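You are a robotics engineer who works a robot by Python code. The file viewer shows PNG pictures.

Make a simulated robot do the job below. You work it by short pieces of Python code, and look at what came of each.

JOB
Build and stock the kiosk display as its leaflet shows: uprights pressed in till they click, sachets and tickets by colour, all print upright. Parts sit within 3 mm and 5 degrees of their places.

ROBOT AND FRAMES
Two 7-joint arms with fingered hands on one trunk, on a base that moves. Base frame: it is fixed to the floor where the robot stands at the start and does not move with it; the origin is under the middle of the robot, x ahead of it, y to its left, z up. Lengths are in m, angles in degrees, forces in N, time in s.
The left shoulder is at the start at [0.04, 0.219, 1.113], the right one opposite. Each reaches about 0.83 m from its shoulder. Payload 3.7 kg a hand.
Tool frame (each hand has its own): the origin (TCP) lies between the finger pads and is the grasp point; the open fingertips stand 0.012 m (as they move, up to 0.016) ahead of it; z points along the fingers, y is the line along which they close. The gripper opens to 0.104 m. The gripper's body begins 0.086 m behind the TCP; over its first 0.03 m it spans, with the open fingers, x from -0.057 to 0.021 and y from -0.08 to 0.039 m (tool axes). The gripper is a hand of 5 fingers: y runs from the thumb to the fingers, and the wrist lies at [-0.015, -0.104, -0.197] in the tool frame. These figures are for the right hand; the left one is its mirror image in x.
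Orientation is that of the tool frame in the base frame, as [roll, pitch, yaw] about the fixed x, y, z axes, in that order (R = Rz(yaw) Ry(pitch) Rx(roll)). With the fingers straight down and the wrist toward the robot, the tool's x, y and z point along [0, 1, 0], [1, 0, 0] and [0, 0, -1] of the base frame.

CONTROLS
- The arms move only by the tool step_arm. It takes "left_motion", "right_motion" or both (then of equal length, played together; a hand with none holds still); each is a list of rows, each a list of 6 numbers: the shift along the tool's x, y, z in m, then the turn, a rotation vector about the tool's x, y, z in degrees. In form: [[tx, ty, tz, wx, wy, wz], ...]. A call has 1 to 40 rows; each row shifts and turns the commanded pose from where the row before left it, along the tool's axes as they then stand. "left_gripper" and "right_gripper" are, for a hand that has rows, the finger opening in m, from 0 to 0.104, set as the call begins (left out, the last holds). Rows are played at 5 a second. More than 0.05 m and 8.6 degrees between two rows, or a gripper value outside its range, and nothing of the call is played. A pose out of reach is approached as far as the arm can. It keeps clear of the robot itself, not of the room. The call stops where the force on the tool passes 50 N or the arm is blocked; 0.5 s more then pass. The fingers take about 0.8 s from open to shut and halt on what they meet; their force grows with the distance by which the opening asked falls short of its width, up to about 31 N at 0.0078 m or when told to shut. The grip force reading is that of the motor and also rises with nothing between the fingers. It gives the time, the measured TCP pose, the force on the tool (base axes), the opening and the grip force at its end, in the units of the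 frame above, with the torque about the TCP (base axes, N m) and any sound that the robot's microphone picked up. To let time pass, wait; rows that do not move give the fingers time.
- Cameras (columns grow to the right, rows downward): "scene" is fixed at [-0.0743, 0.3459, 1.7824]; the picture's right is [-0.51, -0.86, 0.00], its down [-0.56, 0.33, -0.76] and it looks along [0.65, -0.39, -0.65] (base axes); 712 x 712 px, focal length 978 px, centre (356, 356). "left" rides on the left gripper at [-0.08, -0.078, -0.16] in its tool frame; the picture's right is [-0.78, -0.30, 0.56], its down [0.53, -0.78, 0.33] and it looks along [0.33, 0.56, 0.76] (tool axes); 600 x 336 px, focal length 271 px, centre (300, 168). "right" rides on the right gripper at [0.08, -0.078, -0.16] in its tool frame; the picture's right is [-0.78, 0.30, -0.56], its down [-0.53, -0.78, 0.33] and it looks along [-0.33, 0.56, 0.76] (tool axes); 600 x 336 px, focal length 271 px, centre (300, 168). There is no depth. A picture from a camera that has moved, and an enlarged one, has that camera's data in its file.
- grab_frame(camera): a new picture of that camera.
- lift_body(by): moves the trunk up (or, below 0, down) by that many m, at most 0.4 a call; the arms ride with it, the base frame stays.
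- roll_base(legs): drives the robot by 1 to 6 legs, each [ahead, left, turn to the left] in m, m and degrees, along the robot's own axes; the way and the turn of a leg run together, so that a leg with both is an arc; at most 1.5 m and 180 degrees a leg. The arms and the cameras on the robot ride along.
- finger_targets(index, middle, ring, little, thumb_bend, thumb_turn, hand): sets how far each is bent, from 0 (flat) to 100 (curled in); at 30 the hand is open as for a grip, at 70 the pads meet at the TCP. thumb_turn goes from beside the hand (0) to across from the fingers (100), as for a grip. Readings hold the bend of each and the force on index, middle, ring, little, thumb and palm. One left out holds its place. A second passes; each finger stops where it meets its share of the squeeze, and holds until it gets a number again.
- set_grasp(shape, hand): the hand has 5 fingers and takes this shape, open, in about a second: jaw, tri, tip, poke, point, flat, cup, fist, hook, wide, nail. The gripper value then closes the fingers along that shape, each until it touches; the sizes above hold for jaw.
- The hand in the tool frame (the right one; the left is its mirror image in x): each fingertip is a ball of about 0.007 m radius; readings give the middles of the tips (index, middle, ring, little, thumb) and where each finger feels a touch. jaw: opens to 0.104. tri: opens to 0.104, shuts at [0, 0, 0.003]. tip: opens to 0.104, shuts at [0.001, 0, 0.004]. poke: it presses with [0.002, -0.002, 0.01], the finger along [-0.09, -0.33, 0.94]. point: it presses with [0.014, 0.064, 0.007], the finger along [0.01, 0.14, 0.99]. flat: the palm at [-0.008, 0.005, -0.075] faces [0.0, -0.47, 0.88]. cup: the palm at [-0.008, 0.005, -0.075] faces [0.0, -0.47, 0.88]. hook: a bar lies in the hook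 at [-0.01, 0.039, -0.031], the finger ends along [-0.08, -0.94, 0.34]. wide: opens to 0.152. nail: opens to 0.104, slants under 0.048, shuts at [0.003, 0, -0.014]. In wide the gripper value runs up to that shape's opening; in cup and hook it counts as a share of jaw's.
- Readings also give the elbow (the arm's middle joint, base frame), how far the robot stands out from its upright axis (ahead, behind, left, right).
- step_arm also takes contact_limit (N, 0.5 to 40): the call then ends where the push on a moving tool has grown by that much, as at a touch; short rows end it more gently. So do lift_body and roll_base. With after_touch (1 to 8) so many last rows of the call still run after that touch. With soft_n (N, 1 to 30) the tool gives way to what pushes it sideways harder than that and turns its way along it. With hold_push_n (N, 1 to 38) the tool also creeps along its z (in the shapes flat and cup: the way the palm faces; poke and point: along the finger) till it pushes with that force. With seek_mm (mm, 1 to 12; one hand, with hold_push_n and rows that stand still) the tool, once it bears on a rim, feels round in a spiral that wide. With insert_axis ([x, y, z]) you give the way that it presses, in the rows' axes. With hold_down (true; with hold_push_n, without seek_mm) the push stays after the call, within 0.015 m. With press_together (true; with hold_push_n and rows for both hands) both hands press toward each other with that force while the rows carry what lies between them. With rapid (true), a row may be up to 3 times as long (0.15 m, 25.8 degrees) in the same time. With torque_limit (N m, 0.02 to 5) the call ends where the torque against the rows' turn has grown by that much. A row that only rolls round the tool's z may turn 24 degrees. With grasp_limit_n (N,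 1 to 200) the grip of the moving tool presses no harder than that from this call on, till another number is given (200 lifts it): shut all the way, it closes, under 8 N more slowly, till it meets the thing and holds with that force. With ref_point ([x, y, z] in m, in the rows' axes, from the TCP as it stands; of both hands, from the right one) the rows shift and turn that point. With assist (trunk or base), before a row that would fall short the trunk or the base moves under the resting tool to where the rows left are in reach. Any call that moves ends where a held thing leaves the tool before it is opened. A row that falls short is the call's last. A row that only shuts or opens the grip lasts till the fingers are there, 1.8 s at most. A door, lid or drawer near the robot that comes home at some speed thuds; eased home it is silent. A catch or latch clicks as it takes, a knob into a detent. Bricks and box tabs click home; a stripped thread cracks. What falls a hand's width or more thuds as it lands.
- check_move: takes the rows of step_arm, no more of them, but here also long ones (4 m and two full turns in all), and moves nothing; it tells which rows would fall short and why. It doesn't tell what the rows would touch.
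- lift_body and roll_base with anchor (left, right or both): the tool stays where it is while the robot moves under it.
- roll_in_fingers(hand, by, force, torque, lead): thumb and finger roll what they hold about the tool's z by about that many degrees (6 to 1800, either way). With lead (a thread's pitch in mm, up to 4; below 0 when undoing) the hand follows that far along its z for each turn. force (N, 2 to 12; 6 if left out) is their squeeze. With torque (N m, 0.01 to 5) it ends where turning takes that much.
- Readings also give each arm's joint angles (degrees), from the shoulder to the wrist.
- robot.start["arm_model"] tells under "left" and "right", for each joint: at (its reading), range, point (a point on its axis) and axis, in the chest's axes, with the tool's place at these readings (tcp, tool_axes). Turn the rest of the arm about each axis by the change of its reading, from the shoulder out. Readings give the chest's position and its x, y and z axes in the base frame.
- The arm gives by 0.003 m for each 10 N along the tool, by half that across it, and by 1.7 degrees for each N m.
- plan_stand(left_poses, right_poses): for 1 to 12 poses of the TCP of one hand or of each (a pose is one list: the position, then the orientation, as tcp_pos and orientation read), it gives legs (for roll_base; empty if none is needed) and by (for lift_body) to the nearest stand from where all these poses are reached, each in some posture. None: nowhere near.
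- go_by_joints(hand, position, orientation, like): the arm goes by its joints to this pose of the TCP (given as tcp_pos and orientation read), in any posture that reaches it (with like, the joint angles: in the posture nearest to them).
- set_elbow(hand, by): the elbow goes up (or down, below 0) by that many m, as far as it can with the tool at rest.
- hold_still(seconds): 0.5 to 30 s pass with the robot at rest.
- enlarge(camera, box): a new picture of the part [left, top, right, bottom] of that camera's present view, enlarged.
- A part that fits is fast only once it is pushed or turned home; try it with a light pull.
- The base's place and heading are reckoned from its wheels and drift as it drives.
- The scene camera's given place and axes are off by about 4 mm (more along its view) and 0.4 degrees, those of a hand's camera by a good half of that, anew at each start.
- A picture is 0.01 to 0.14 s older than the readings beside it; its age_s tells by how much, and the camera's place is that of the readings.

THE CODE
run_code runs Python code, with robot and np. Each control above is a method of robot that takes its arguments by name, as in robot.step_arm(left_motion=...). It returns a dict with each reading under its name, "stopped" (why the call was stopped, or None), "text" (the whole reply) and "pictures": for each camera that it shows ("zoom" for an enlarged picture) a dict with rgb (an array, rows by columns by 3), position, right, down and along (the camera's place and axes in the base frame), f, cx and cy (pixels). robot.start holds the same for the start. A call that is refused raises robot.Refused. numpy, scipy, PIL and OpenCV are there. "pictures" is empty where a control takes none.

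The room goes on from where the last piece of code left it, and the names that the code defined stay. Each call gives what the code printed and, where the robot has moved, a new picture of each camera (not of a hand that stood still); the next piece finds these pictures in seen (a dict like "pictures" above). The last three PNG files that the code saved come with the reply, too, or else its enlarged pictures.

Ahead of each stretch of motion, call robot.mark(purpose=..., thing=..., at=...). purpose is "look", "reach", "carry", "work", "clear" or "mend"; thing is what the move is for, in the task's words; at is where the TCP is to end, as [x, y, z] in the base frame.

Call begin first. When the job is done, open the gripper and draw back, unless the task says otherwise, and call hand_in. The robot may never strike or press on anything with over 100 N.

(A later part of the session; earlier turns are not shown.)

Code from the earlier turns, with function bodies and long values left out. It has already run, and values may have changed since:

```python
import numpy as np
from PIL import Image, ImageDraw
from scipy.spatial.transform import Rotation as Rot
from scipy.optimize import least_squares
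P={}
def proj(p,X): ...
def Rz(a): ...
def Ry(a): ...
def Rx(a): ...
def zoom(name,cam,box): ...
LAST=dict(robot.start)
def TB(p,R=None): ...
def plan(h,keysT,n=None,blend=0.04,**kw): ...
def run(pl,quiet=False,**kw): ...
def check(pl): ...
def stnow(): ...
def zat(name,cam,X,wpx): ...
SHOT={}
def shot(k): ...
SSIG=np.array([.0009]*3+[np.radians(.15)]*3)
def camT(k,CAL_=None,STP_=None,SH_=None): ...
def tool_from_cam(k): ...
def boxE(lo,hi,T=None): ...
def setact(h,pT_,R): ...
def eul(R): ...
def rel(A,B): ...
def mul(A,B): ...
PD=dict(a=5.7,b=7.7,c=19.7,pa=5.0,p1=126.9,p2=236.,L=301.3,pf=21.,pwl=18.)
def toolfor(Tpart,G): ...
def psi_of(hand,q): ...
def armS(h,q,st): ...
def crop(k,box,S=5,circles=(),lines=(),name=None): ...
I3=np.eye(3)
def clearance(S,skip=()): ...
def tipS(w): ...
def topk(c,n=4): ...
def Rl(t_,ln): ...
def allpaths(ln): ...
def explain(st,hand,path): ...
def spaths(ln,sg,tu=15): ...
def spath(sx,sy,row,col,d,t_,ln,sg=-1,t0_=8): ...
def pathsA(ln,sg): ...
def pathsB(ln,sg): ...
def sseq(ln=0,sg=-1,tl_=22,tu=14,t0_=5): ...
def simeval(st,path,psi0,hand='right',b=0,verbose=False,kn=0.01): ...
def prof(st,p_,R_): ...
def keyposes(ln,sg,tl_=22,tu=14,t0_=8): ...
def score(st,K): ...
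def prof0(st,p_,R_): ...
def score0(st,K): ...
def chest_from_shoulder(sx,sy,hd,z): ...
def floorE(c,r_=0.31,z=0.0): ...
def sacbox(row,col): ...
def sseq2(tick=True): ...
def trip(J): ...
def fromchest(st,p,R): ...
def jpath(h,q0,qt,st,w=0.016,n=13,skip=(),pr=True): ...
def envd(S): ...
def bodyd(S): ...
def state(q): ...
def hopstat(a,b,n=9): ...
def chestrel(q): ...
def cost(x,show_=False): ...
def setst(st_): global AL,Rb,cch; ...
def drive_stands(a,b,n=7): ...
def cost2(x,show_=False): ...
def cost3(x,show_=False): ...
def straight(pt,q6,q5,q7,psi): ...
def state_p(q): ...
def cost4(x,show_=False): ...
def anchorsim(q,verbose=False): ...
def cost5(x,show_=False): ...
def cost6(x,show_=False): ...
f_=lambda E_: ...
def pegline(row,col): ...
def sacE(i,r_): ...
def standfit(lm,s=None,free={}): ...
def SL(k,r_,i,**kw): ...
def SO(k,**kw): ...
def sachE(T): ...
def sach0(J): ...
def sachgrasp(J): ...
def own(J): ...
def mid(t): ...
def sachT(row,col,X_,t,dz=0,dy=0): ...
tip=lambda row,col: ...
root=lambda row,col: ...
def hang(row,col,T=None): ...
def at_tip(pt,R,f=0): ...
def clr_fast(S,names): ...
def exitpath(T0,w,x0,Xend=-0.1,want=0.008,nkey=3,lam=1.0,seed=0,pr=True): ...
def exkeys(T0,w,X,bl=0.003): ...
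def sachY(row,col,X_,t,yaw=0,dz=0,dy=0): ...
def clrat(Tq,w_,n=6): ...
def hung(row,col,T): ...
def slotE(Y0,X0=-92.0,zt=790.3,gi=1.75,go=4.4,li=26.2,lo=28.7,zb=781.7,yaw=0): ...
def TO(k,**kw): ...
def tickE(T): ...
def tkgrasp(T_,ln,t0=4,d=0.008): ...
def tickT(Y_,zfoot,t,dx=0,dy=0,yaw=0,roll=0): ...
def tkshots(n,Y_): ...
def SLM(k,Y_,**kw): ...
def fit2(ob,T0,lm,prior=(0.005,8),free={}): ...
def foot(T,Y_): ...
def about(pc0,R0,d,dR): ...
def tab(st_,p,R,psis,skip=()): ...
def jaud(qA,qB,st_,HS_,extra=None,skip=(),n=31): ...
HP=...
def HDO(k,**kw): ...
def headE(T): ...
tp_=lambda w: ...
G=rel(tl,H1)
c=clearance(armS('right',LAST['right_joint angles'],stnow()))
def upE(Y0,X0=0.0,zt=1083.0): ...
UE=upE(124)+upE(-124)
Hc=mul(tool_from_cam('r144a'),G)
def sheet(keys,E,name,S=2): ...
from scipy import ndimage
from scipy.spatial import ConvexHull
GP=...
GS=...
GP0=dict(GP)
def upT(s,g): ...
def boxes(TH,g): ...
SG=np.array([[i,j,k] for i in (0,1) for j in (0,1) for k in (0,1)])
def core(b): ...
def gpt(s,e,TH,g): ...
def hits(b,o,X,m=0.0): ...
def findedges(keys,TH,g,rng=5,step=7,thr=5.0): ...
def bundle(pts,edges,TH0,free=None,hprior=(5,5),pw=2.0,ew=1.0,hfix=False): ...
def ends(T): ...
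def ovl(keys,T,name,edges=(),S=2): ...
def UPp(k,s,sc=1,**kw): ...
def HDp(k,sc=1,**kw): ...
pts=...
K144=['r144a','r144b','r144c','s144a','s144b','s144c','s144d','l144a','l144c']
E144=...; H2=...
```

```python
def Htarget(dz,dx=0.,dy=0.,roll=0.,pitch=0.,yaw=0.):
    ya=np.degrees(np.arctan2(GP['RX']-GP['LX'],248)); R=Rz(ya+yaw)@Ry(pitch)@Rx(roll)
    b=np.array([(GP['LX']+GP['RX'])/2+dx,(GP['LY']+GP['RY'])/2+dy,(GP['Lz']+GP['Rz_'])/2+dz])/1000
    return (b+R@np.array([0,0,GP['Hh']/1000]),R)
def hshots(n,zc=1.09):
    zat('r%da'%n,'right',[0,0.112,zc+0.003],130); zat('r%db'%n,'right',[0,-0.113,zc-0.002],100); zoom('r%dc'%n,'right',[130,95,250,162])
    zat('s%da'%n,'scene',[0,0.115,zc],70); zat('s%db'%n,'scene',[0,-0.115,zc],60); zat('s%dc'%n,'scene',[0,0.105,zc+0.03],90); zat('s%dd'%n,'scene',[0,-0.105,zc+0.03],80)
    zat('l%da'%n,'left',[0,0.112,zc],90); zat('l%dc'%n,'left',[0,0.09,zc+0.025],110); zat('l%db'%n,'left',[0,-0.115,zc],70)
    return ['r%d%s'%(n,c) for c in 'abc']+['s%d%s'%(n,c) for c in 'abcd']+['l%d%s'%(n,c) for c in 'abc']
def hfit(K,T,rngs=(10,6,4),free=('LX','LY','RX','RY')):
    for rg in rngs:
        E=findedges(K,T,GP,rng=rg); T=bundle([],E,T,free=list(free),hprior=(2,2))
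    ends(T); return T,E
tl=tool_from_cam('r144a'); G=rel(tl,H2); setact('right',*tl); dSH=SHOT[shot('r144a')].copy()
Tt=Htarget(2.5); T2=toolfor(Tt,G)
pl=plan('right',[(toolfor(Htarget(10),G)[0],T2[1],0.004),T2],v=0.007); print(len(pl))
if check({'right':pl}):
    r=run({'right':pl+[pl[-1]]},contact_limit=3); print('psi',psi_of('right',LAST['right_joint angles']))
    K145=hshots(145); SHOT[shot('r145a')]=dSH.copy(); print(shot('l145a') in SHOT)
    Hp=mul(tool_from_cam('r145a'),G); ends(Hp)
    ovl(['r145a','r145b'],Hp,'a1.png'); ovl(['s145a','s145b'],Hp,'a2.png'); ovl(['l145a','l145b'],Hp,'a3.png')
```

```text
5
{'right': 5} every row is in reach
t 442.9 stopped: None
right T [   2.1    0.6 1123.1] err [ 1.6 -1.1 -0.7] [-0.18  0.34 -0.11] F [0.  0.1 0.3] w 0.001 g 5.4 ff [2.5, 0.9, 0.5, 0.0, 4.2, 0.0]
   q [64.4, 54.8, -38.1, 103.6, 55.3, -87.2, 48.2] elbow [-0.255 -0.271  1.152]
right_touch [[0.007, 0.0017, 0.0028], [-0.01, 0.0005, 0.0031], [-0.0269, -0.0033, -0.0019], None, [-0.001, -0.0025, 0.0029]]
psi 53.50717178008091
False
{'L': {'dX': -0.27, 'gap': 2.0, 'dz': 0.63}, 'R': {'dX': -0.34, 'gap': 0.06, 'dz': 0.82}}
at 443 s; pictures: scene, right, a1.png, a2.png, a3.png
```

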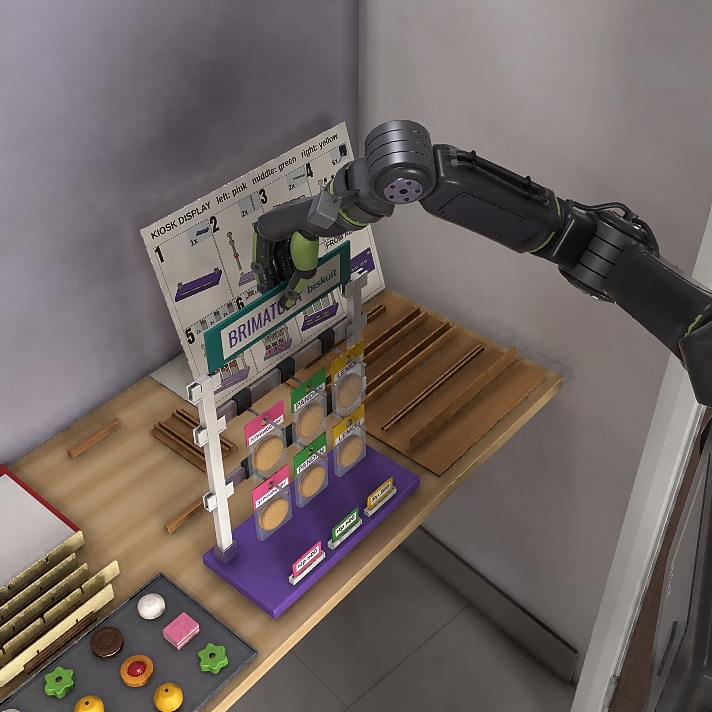

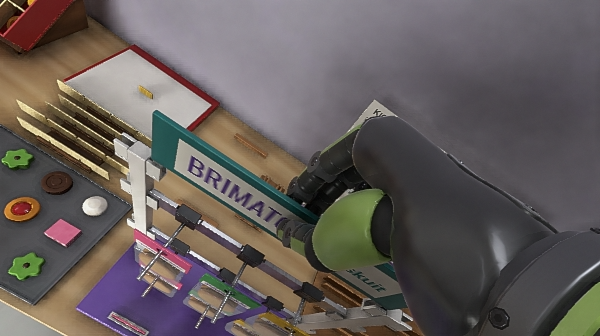

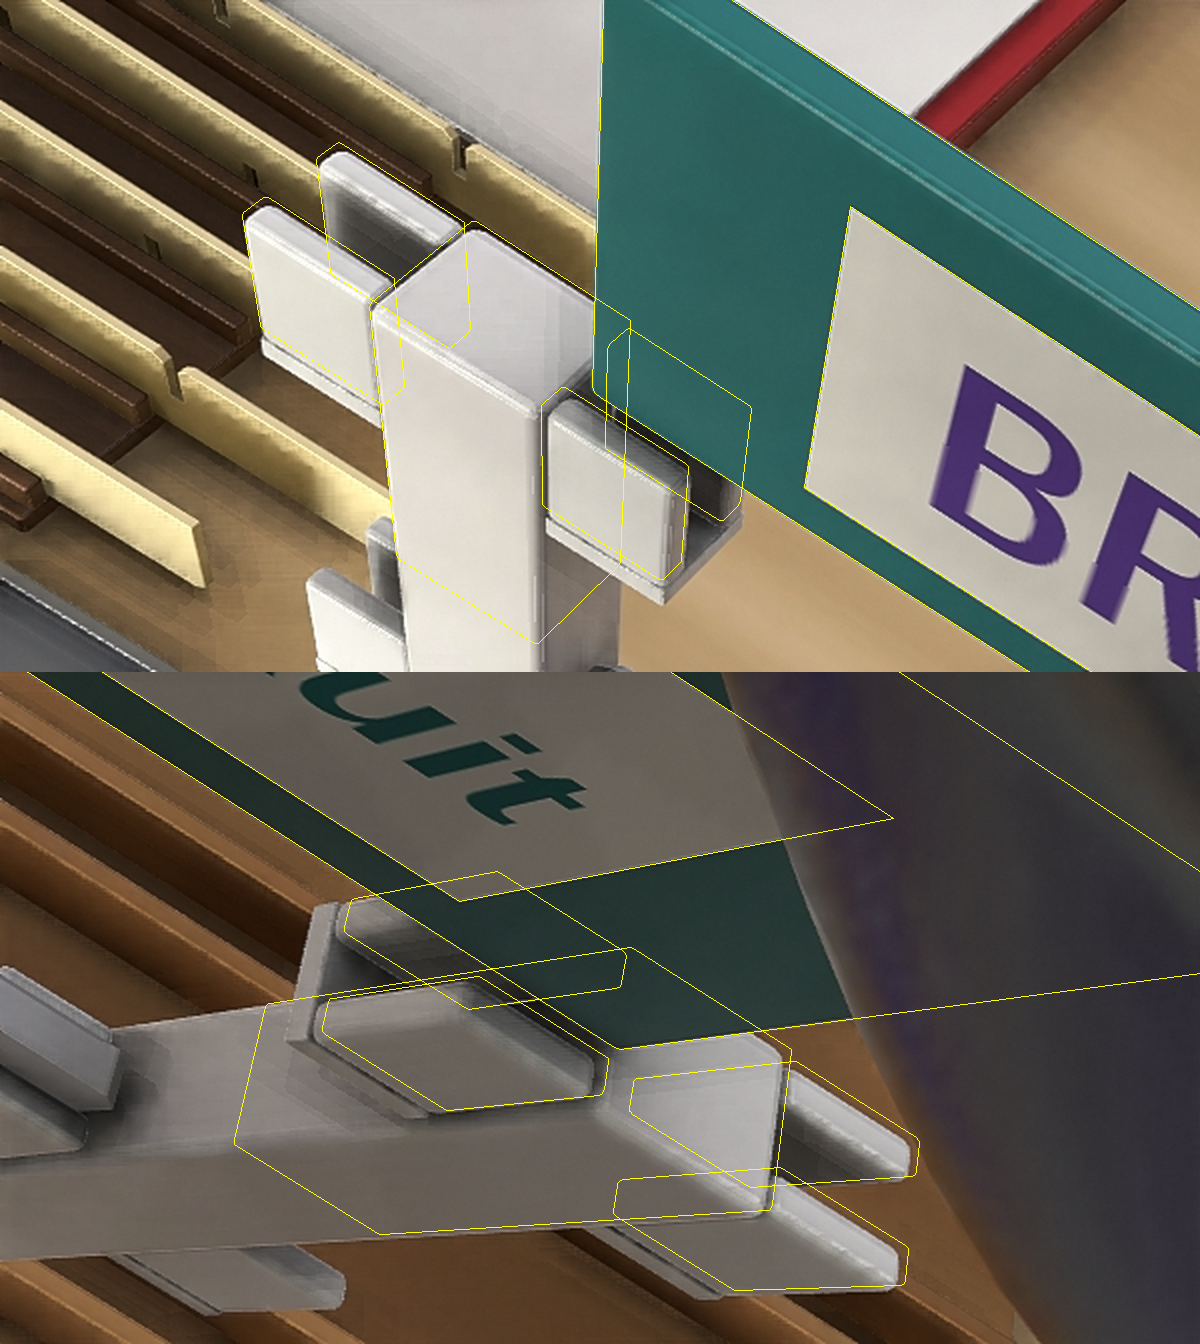

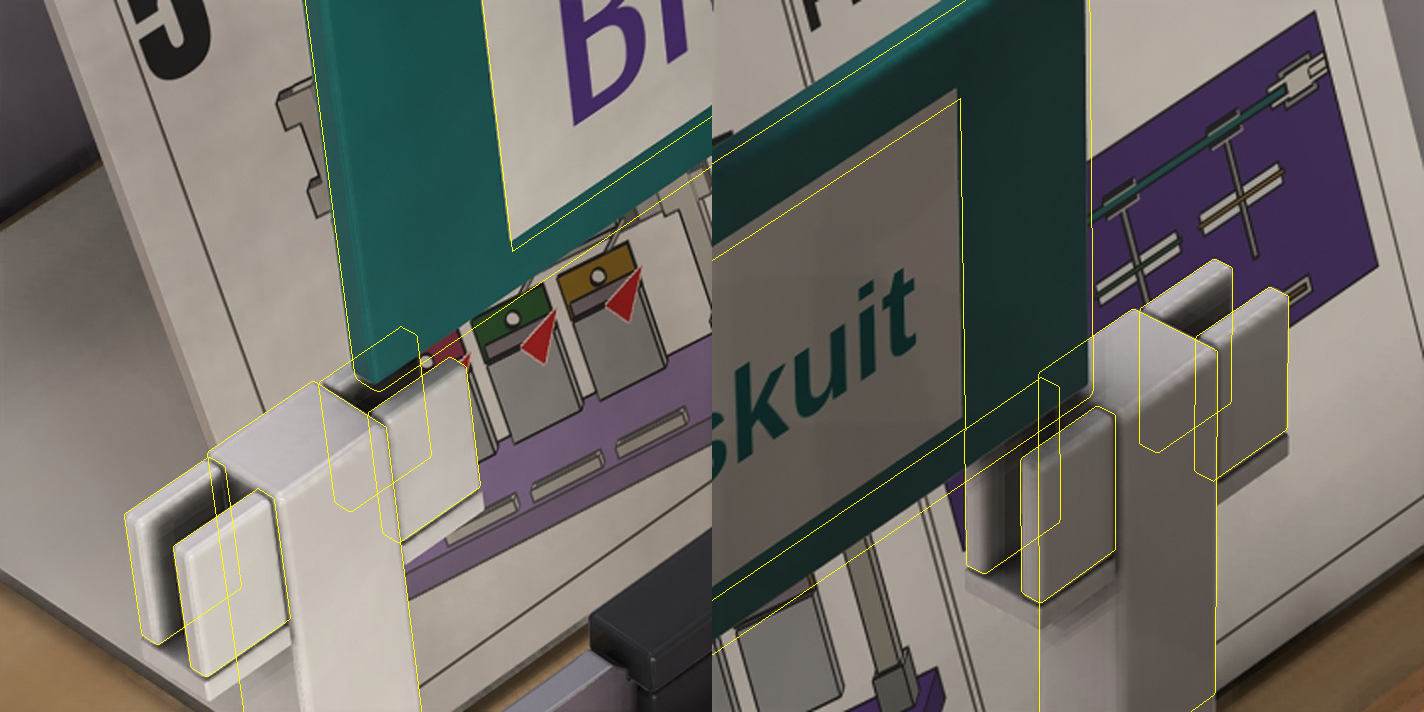

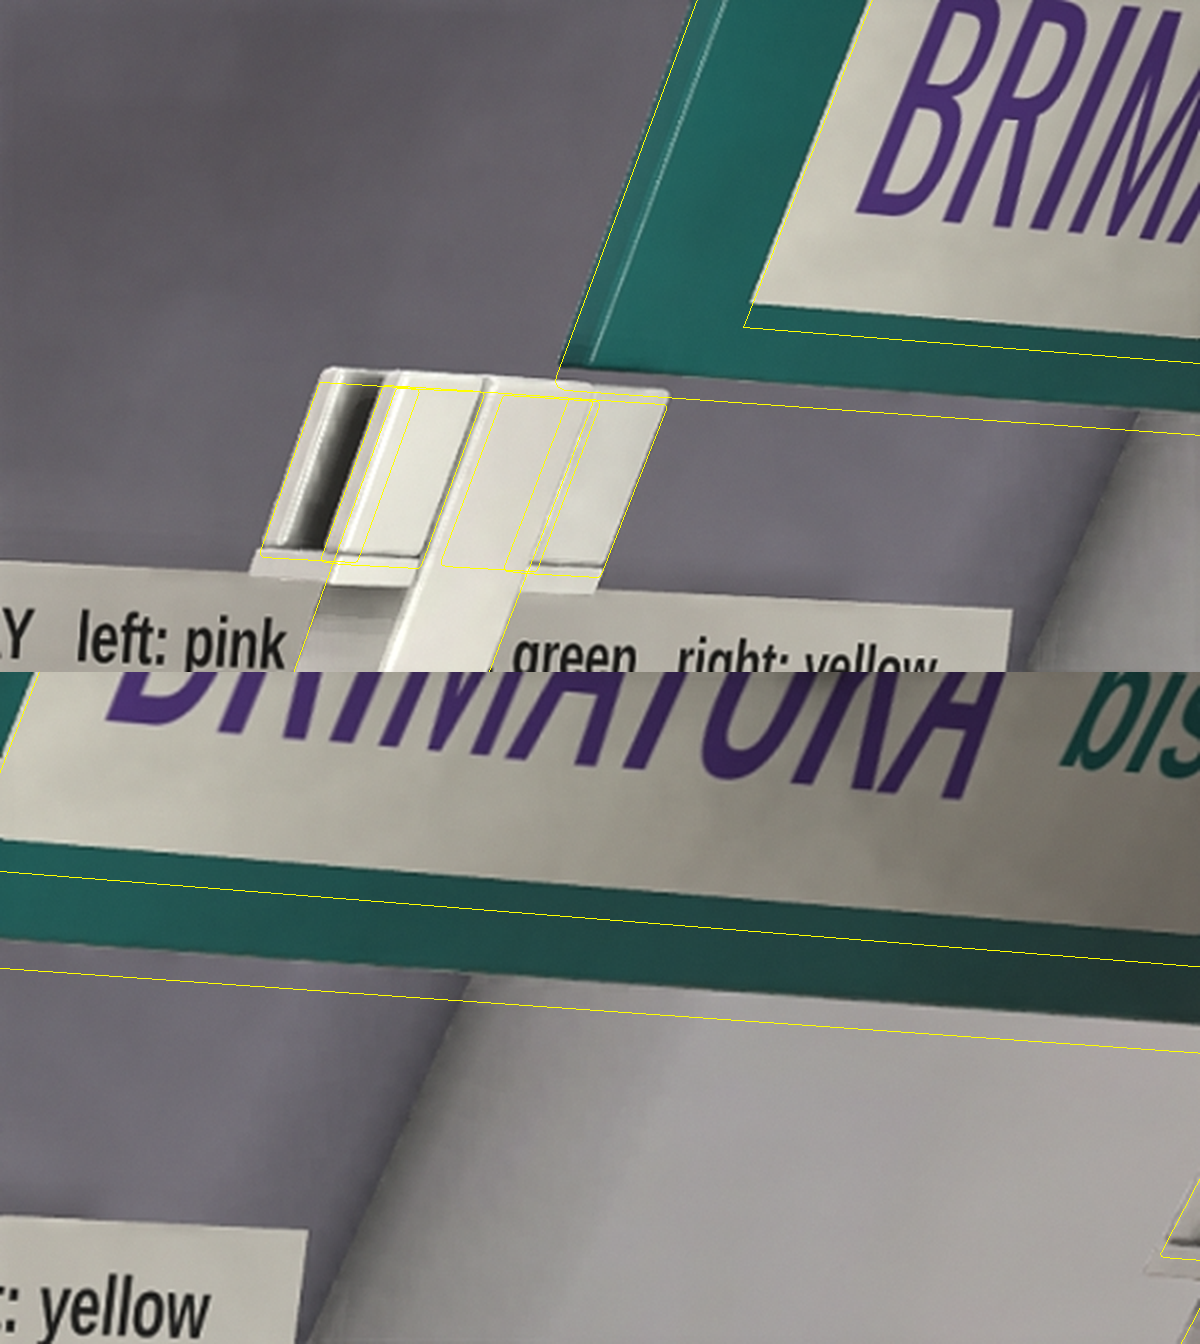

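```python
print(np.round(stnow(),4))
def samecam(K,ref):
    for k in K:
        if k[0]==ref[0]:
            for a_ in ('position','right','down','along'): P[k][a_]=P[ref][a_]
samecam(K145,'l144a')
Hp2=(Hp[0]+[0,0,0.0012],Hp[1]); H3,E145=hfit(K145,Hp2,rngs=(10,7,5,4))
print({k:round(GP[k],2) for k in ('LX','LY','RX','RY')})
ovl(['r145a','r145b'],H3,'a1.png',E145); ovl(['s145a','s145b'],H3,'a2.png',E145); ovl(['l145a','l145b'],H3,'a3.png',E145)
```

```text
[-0.6221  0.0945 20.3369  1.2224]
header [   0.8    -1.24 1140.49] [-0.05  0.48  0.07] pts rms 0.0 edges 2273 med 0.37
header [   0.82   -1.27 1140.48] [-0.04  0.48  0.08] pts rms 0.0 edges 2308 med 0.37
header [   0.82   -1.27 1140.48] [-0.04  0.48  0.08] pts rms 0.0 edges 2338 med 0.27
header [   0.82   -1.27 1140.48] [-0.04  0.47  0.08] pts rms 0.0 edges 2346 med 0.27
{'L': {'dX': -0.08, 'gap': 1.95, 'dz': 1.64}, 'R': {'dX': 0.09, 'gap': 0.15, 'dz': 1.98}}
{'LX': np.float64(0.27), 'LY': np.float64(123.88), 'RX': np.float64(0.5), 'RY': np.float64(-124.69)}
at 443 s; pictures: a1.png, a2.png, a3.png
```

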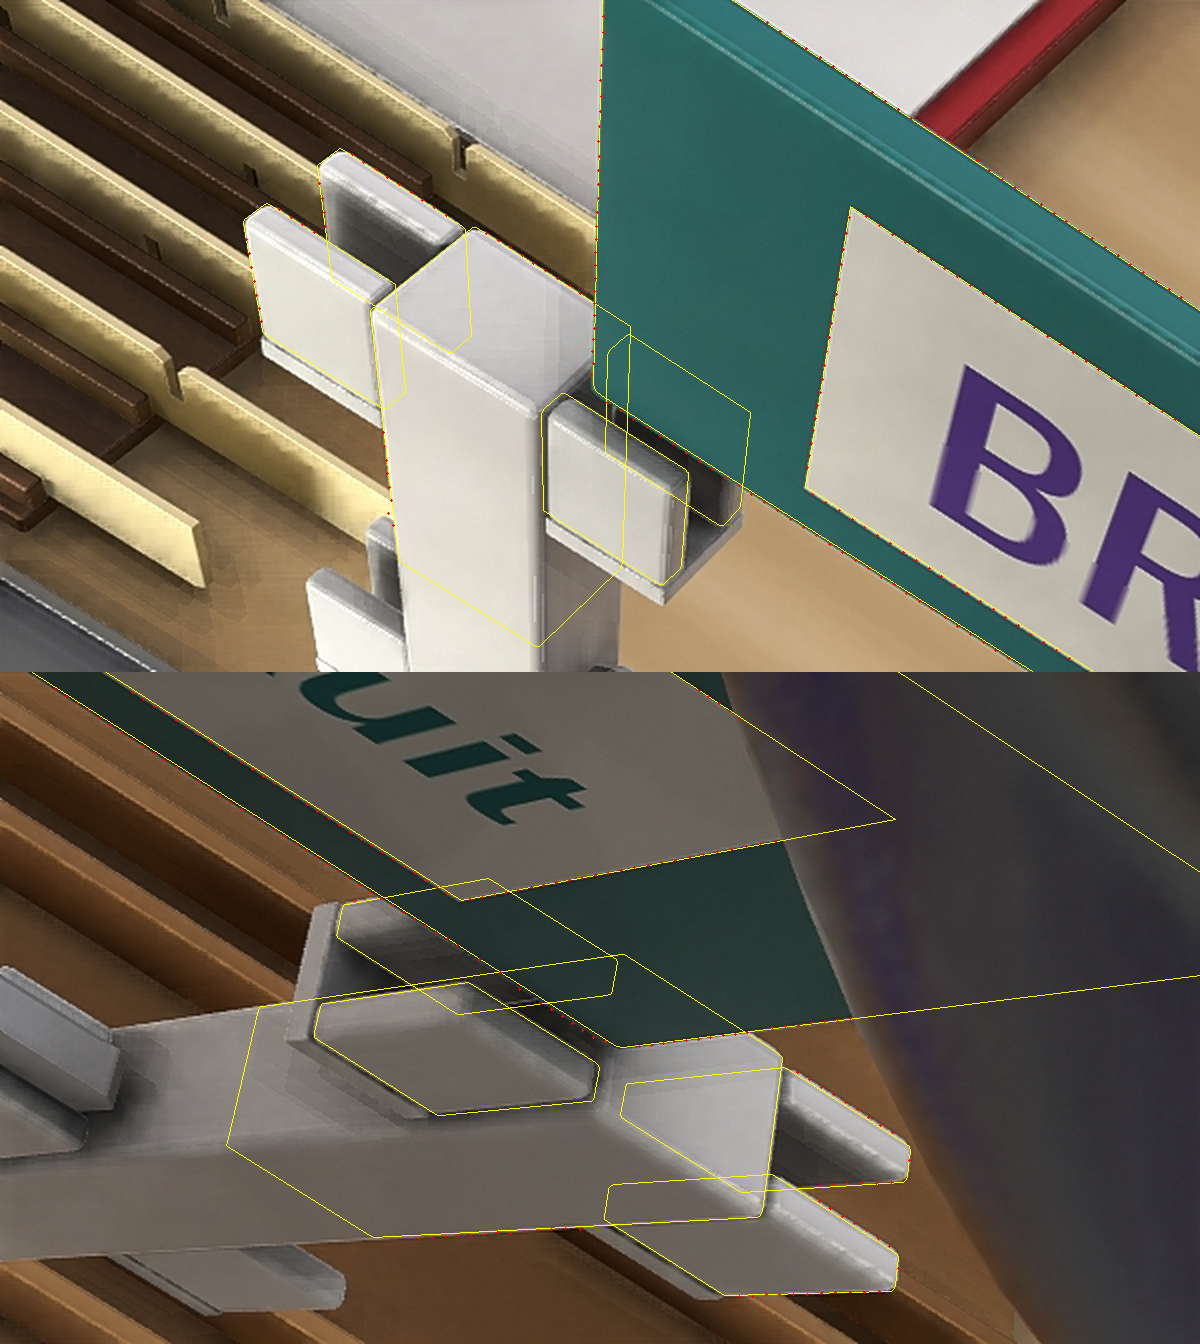

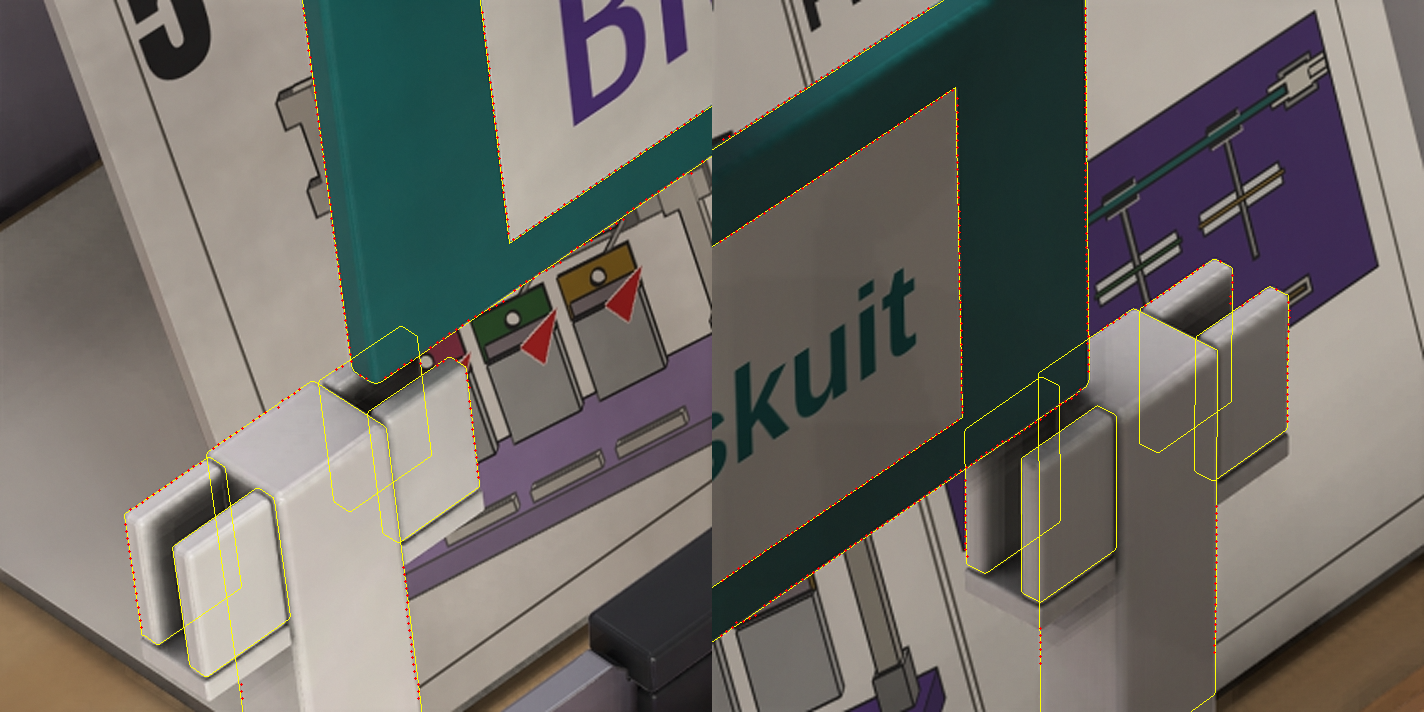

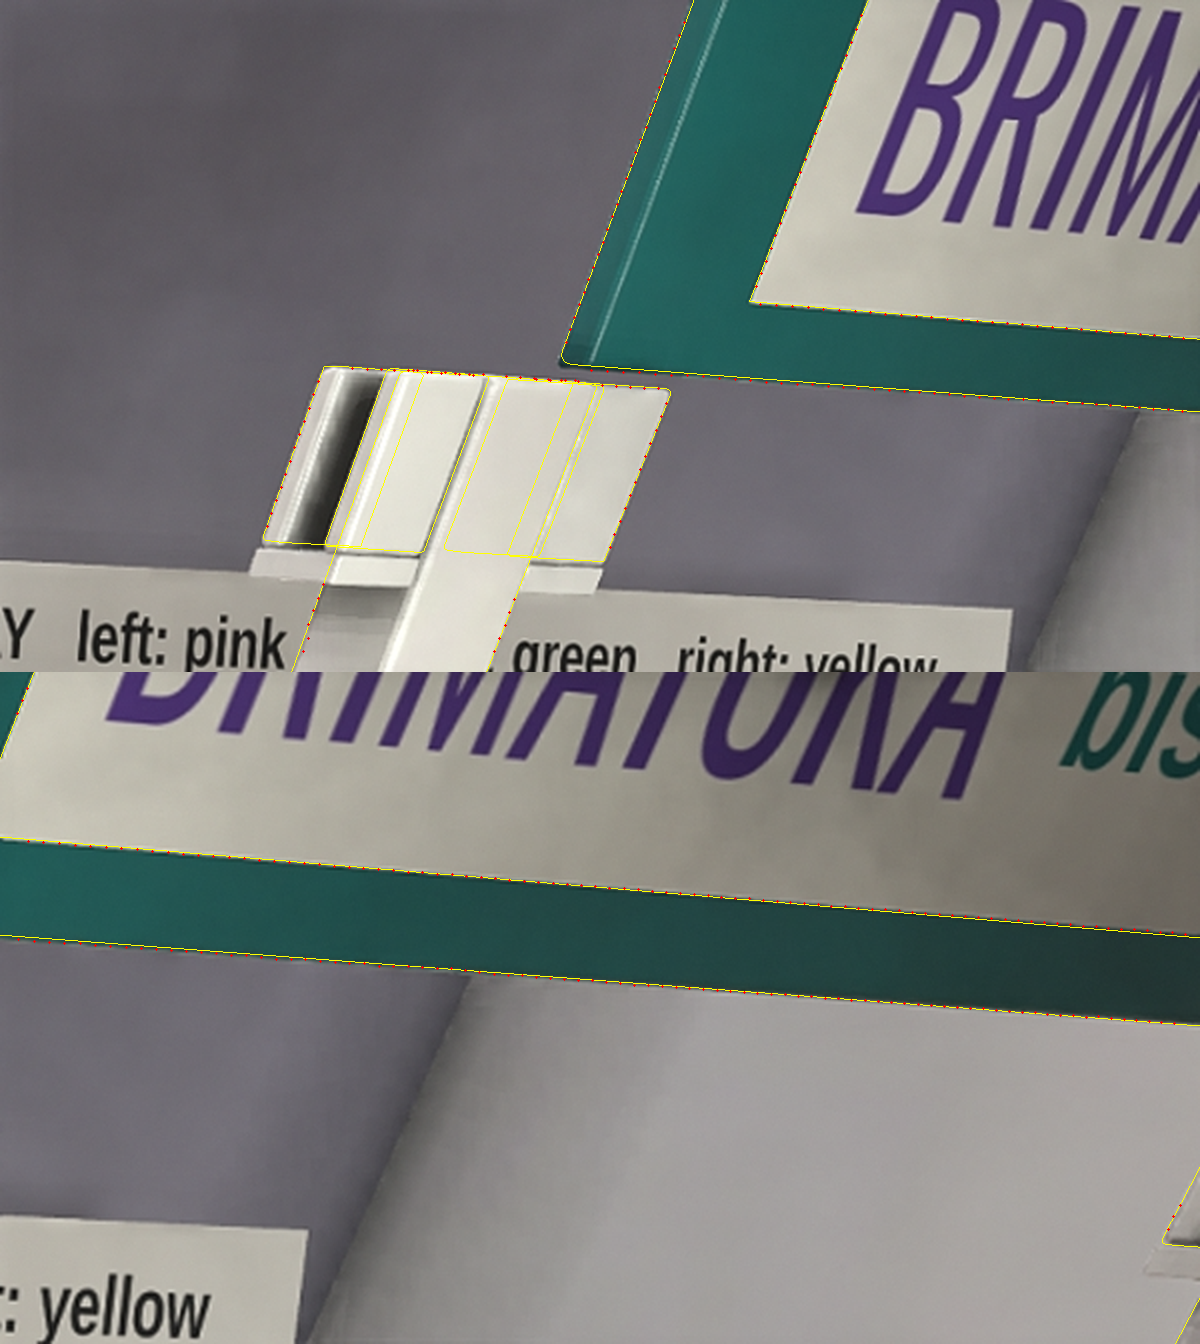

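```python
tl=tool_from_cam('r145a'); G=rel(tl,H3); setact('right',*tl); dSH=SHOT[shot('r145a')].copy()
pl=[TB(tl[0]+np.array(d)/1000,tl[1]) for d in ([0,0.9,-0.1],[0,1.0,-0.6],[0,1.0,-2.0],[0,1.0,-3.6],[0,1.0,-5.0])]
r=run({'right':pl},contact_limit=2.5)
K146=hshots(146); SHOT[shot('r146a')]=dSH.copy(); samecam(K146,'l144a')
Hp=(H3[0]+np.array([0,1.0,-5.0])/1000,H3[1]); H4,E146=hfit(K146,Hp,rngs=(12,8,5,4))
ovl(['r146a','r146b'],H4,'a1.png'); ovl(['s146a','s146b'],H4,'a2.png'); ovl(['l146a'],H4,'a3.png')
```

```text
t 444.2 stopped: None
right T [   1.3    3.7 1119.4] err [0.4 2.  1.5] [-0.13 -0.35 -0.14] F [-0.2 -1.2  0.6] w 0.001 g 5.5 ff [2.7, 1.0, 0.7, 0.1, 4.3, 0.0]
   q [63.9, 54.6, -38.3, 103.7, 54.9, -86.9, 48.4] elbow [-0.255 -0.27   1.151]
right_touch [[0.0069, 0.0021, 0.0038], [-0.0098, 0.0, 0.0028], [-0.0272, -0.0032, -0.0007], None, [-0.001, -0.0029, 0.0029]]
header [   1.09    0.21 1136.21] [ 0.2   0.42 -0.02] pts rms 0.0 edges 2063 med 0.27
header [   1.07    0.22 1136.2 ] [ 0.21  0.38 -0.  ] pts rms 0.0 edges 2246 med 0.25
header [   1.08    0.22 1136.2 ] [ 0.21  0.38 -0.01] pts rms 0.0 edges 2289 med 0.25
header [   1.08    0.21 1136.2 ] [ 0.21  0.38 -0.01] pts rms 0.0 edges 2292 med 0.25
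{'L': {'dX': 0.48, 'gap': 0.37, 'dz': -2.13}, 'R': {'dX': 0.28, 'gap': 1.84, 'dz': -2.81}}
at 444 s; pictures: scene, right, a1.png, a2.png, a3.png
```

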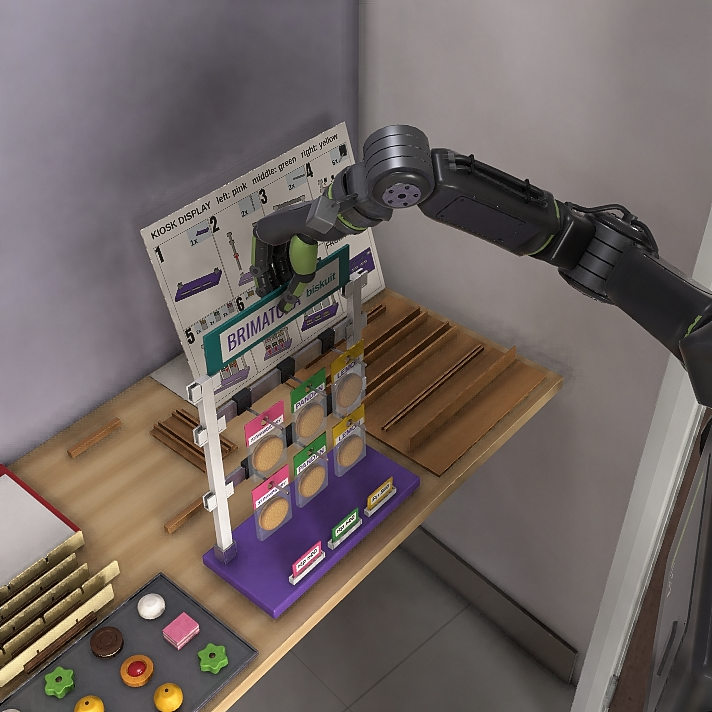

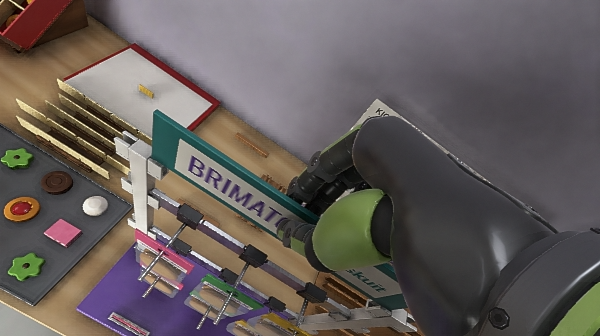

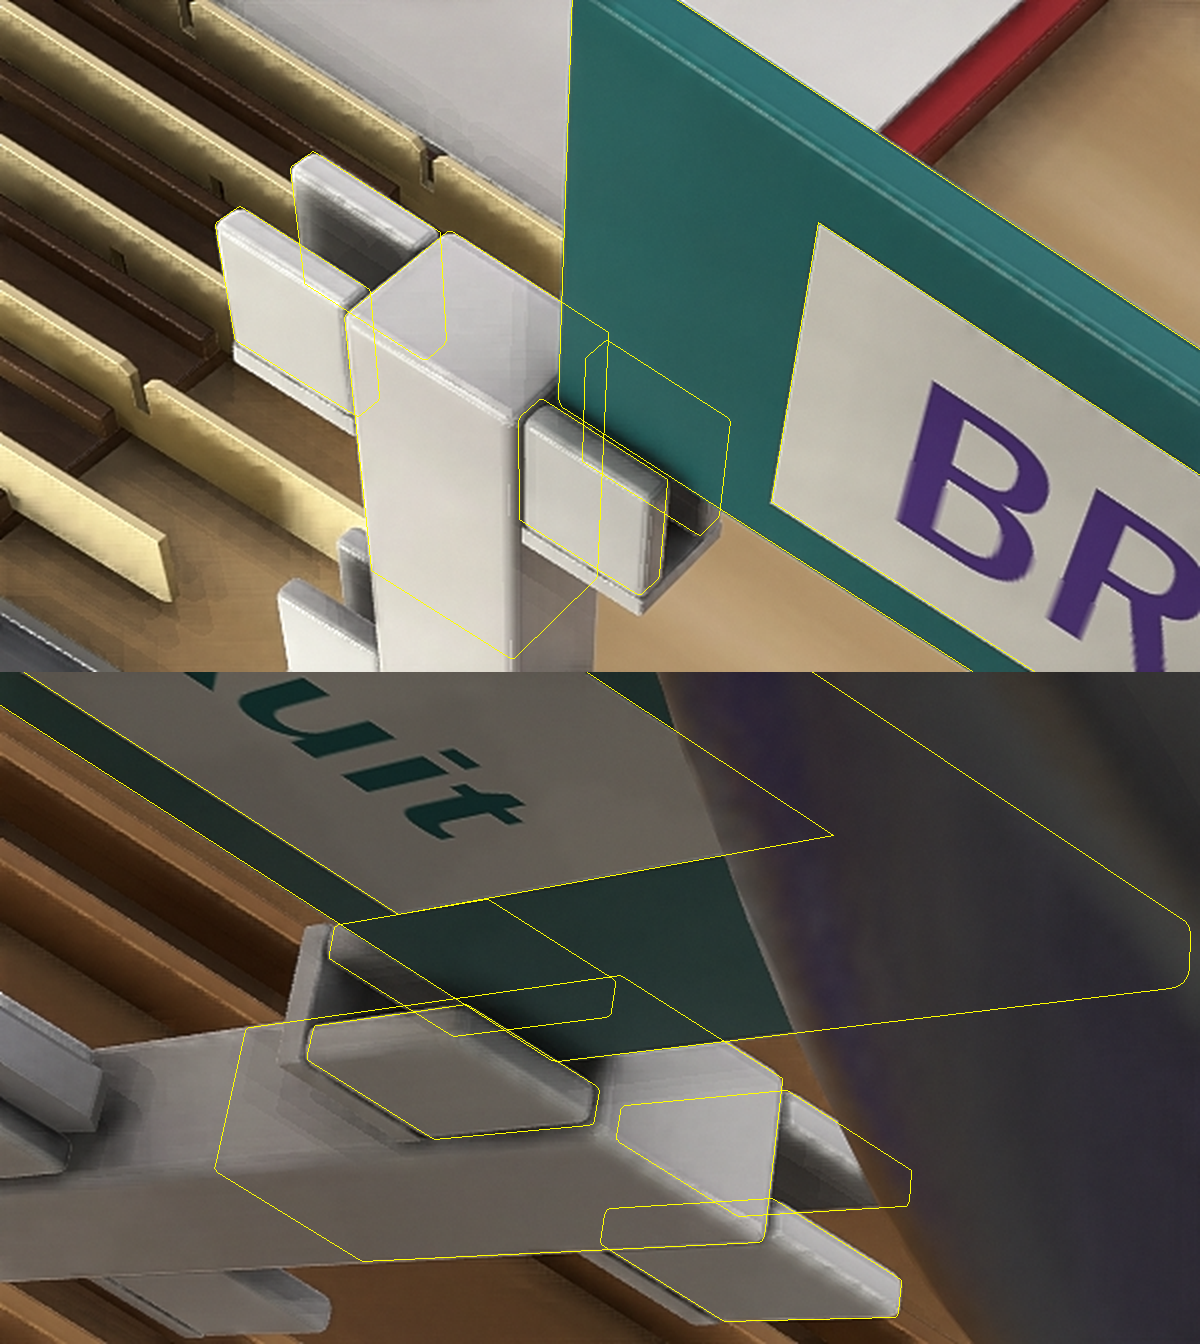

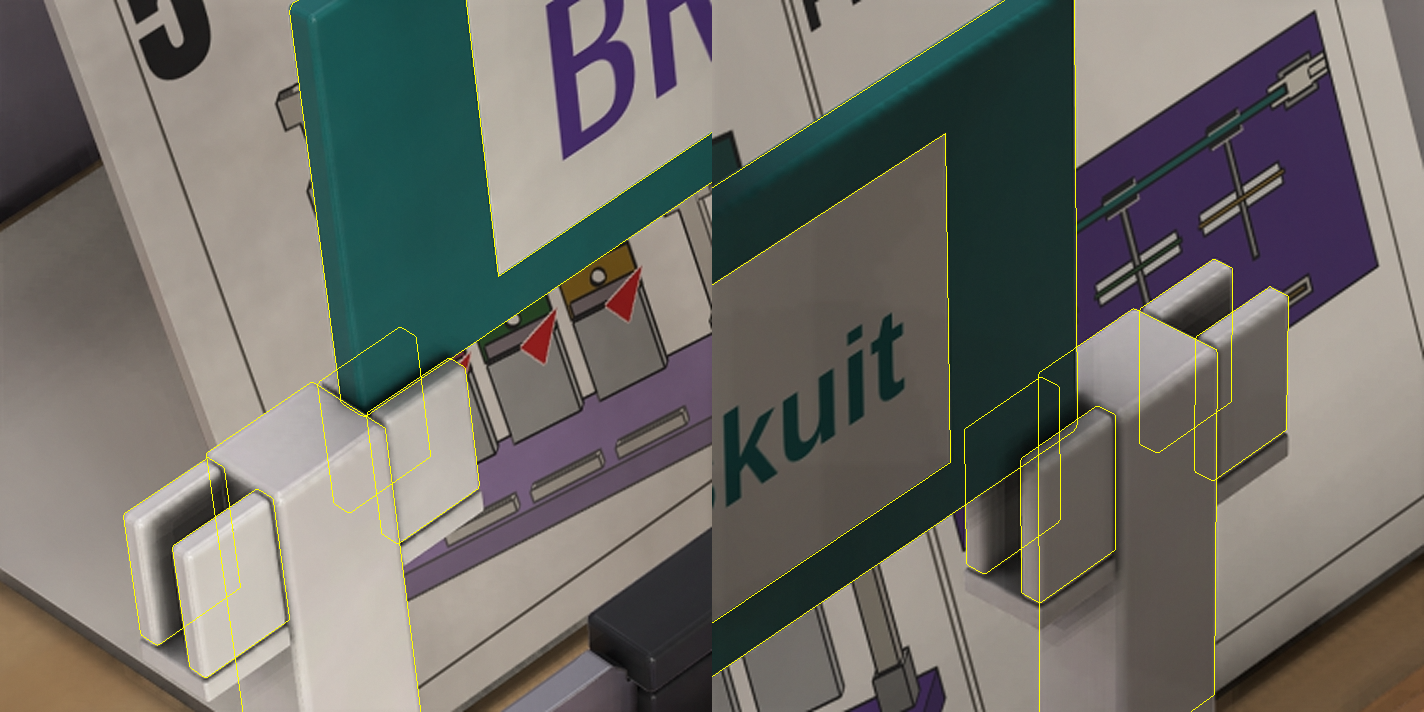

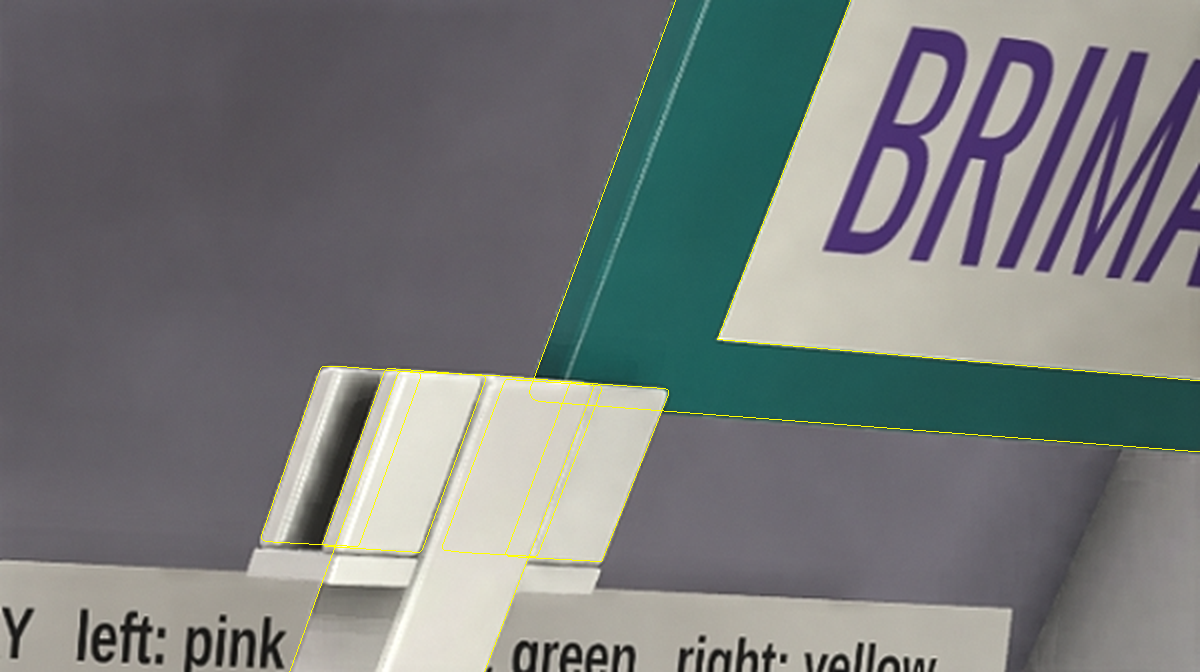

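```python
tl=tool_from_cam('r146a'); G=rel(tl,H4); setact('right',*tl); dSH=SHOT[shot('r146a')].copy()
pl=[TB(tl[0]+np.array(d)/1000,tl[1]) for d in ([-0.3,-0.4,-1.5],[-0.4,-0.6,-4.5],[-0.5,-0.6,-8],[-0.5,-0.6,-11],[-0.5,-0.6,-13.2],[-0.5,-0.6,-14.6],[-0.5,-0.6,-15.4])]
r=run({'right':pl},contact_limit=2.5)
K147=hshots(147,1.083); SHOT[shot('r147a')]=dSH.copy(); samecam(K147,'l144a')
dz_=(tool_from_cam('r147a')[0]-tl[0])[2]; print(dz_*1000)
Hp=(H4[0]+np.array([-0.5,-0.6,-15.0])/1000,H4[1]); H5,E147=hfit(K147,Hp,rngs=(12,8,5,4)); print({k:round(GP[k],2) for k in ('LX','LY','RX','RY')})
ovl(['r147a','r147b'],H5,'a1.png'); ovl(['s147a','s147b'],H5,'a2.png'); ovl(['l147a'],H5,'a3.png')
```

```text
t 445.9 stopped: None
right T [   0.9    2.8 1103. ] err [ 0.2  0.9 -0.3] [-0.13 -0.31 -0.11] F [-0.4 -1.   0.1] w 0.001 g 4.6 ff [2.7, 0.9, 0.7, 0.1, 4.3, 0.1]
   q [61.4, 55.3, -38.4, 104.6, 54.0, -84.8, 49.1] elbow [-0.26  -0.275  1.145]
right_touch [[0.0066, 0.0018, 0.0038], [-0.0101, 0.0, 0.0035], [-0.0271, -0.003, -0.0007], None, [-0.0006, -0.0026, 0.0024]]
-15.657086905497941
header [   0.05    0.13 1120.78] [ 0.02 -0.22 -0.01] pts rms 0.0 edges 2156 med 0.28
header [   0.08    0.1  1120.74] [ 0.02 -0.22 -0.01] pts rms 0.0 edges 2234 med 0.26
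header [   0.08    0.1  1120.74] [ 0.02 -0.22 -0.01] pts rms 0.0 edges 2248 med 0.25
header [   0.08    0.1  1120.74] [ 0.02 -0.22 -0.01] pts rms 0.0 edges 2255 med 0.25
{'L': {'dX': 0.03, 'gap': 0.52, 'dz': -17.98}, 'R': {'dX': -0.11, 'gap': 1.55, 'dz': -17.89}}
{'LX': np.float64(0.26), 'LY': np.float64(123.88), 'RX': np.float64(0.46), 'RY': np.float64(-124.66)}
at 446 s; pictures: scene, right, a1.png, a2.png, a3.png
```

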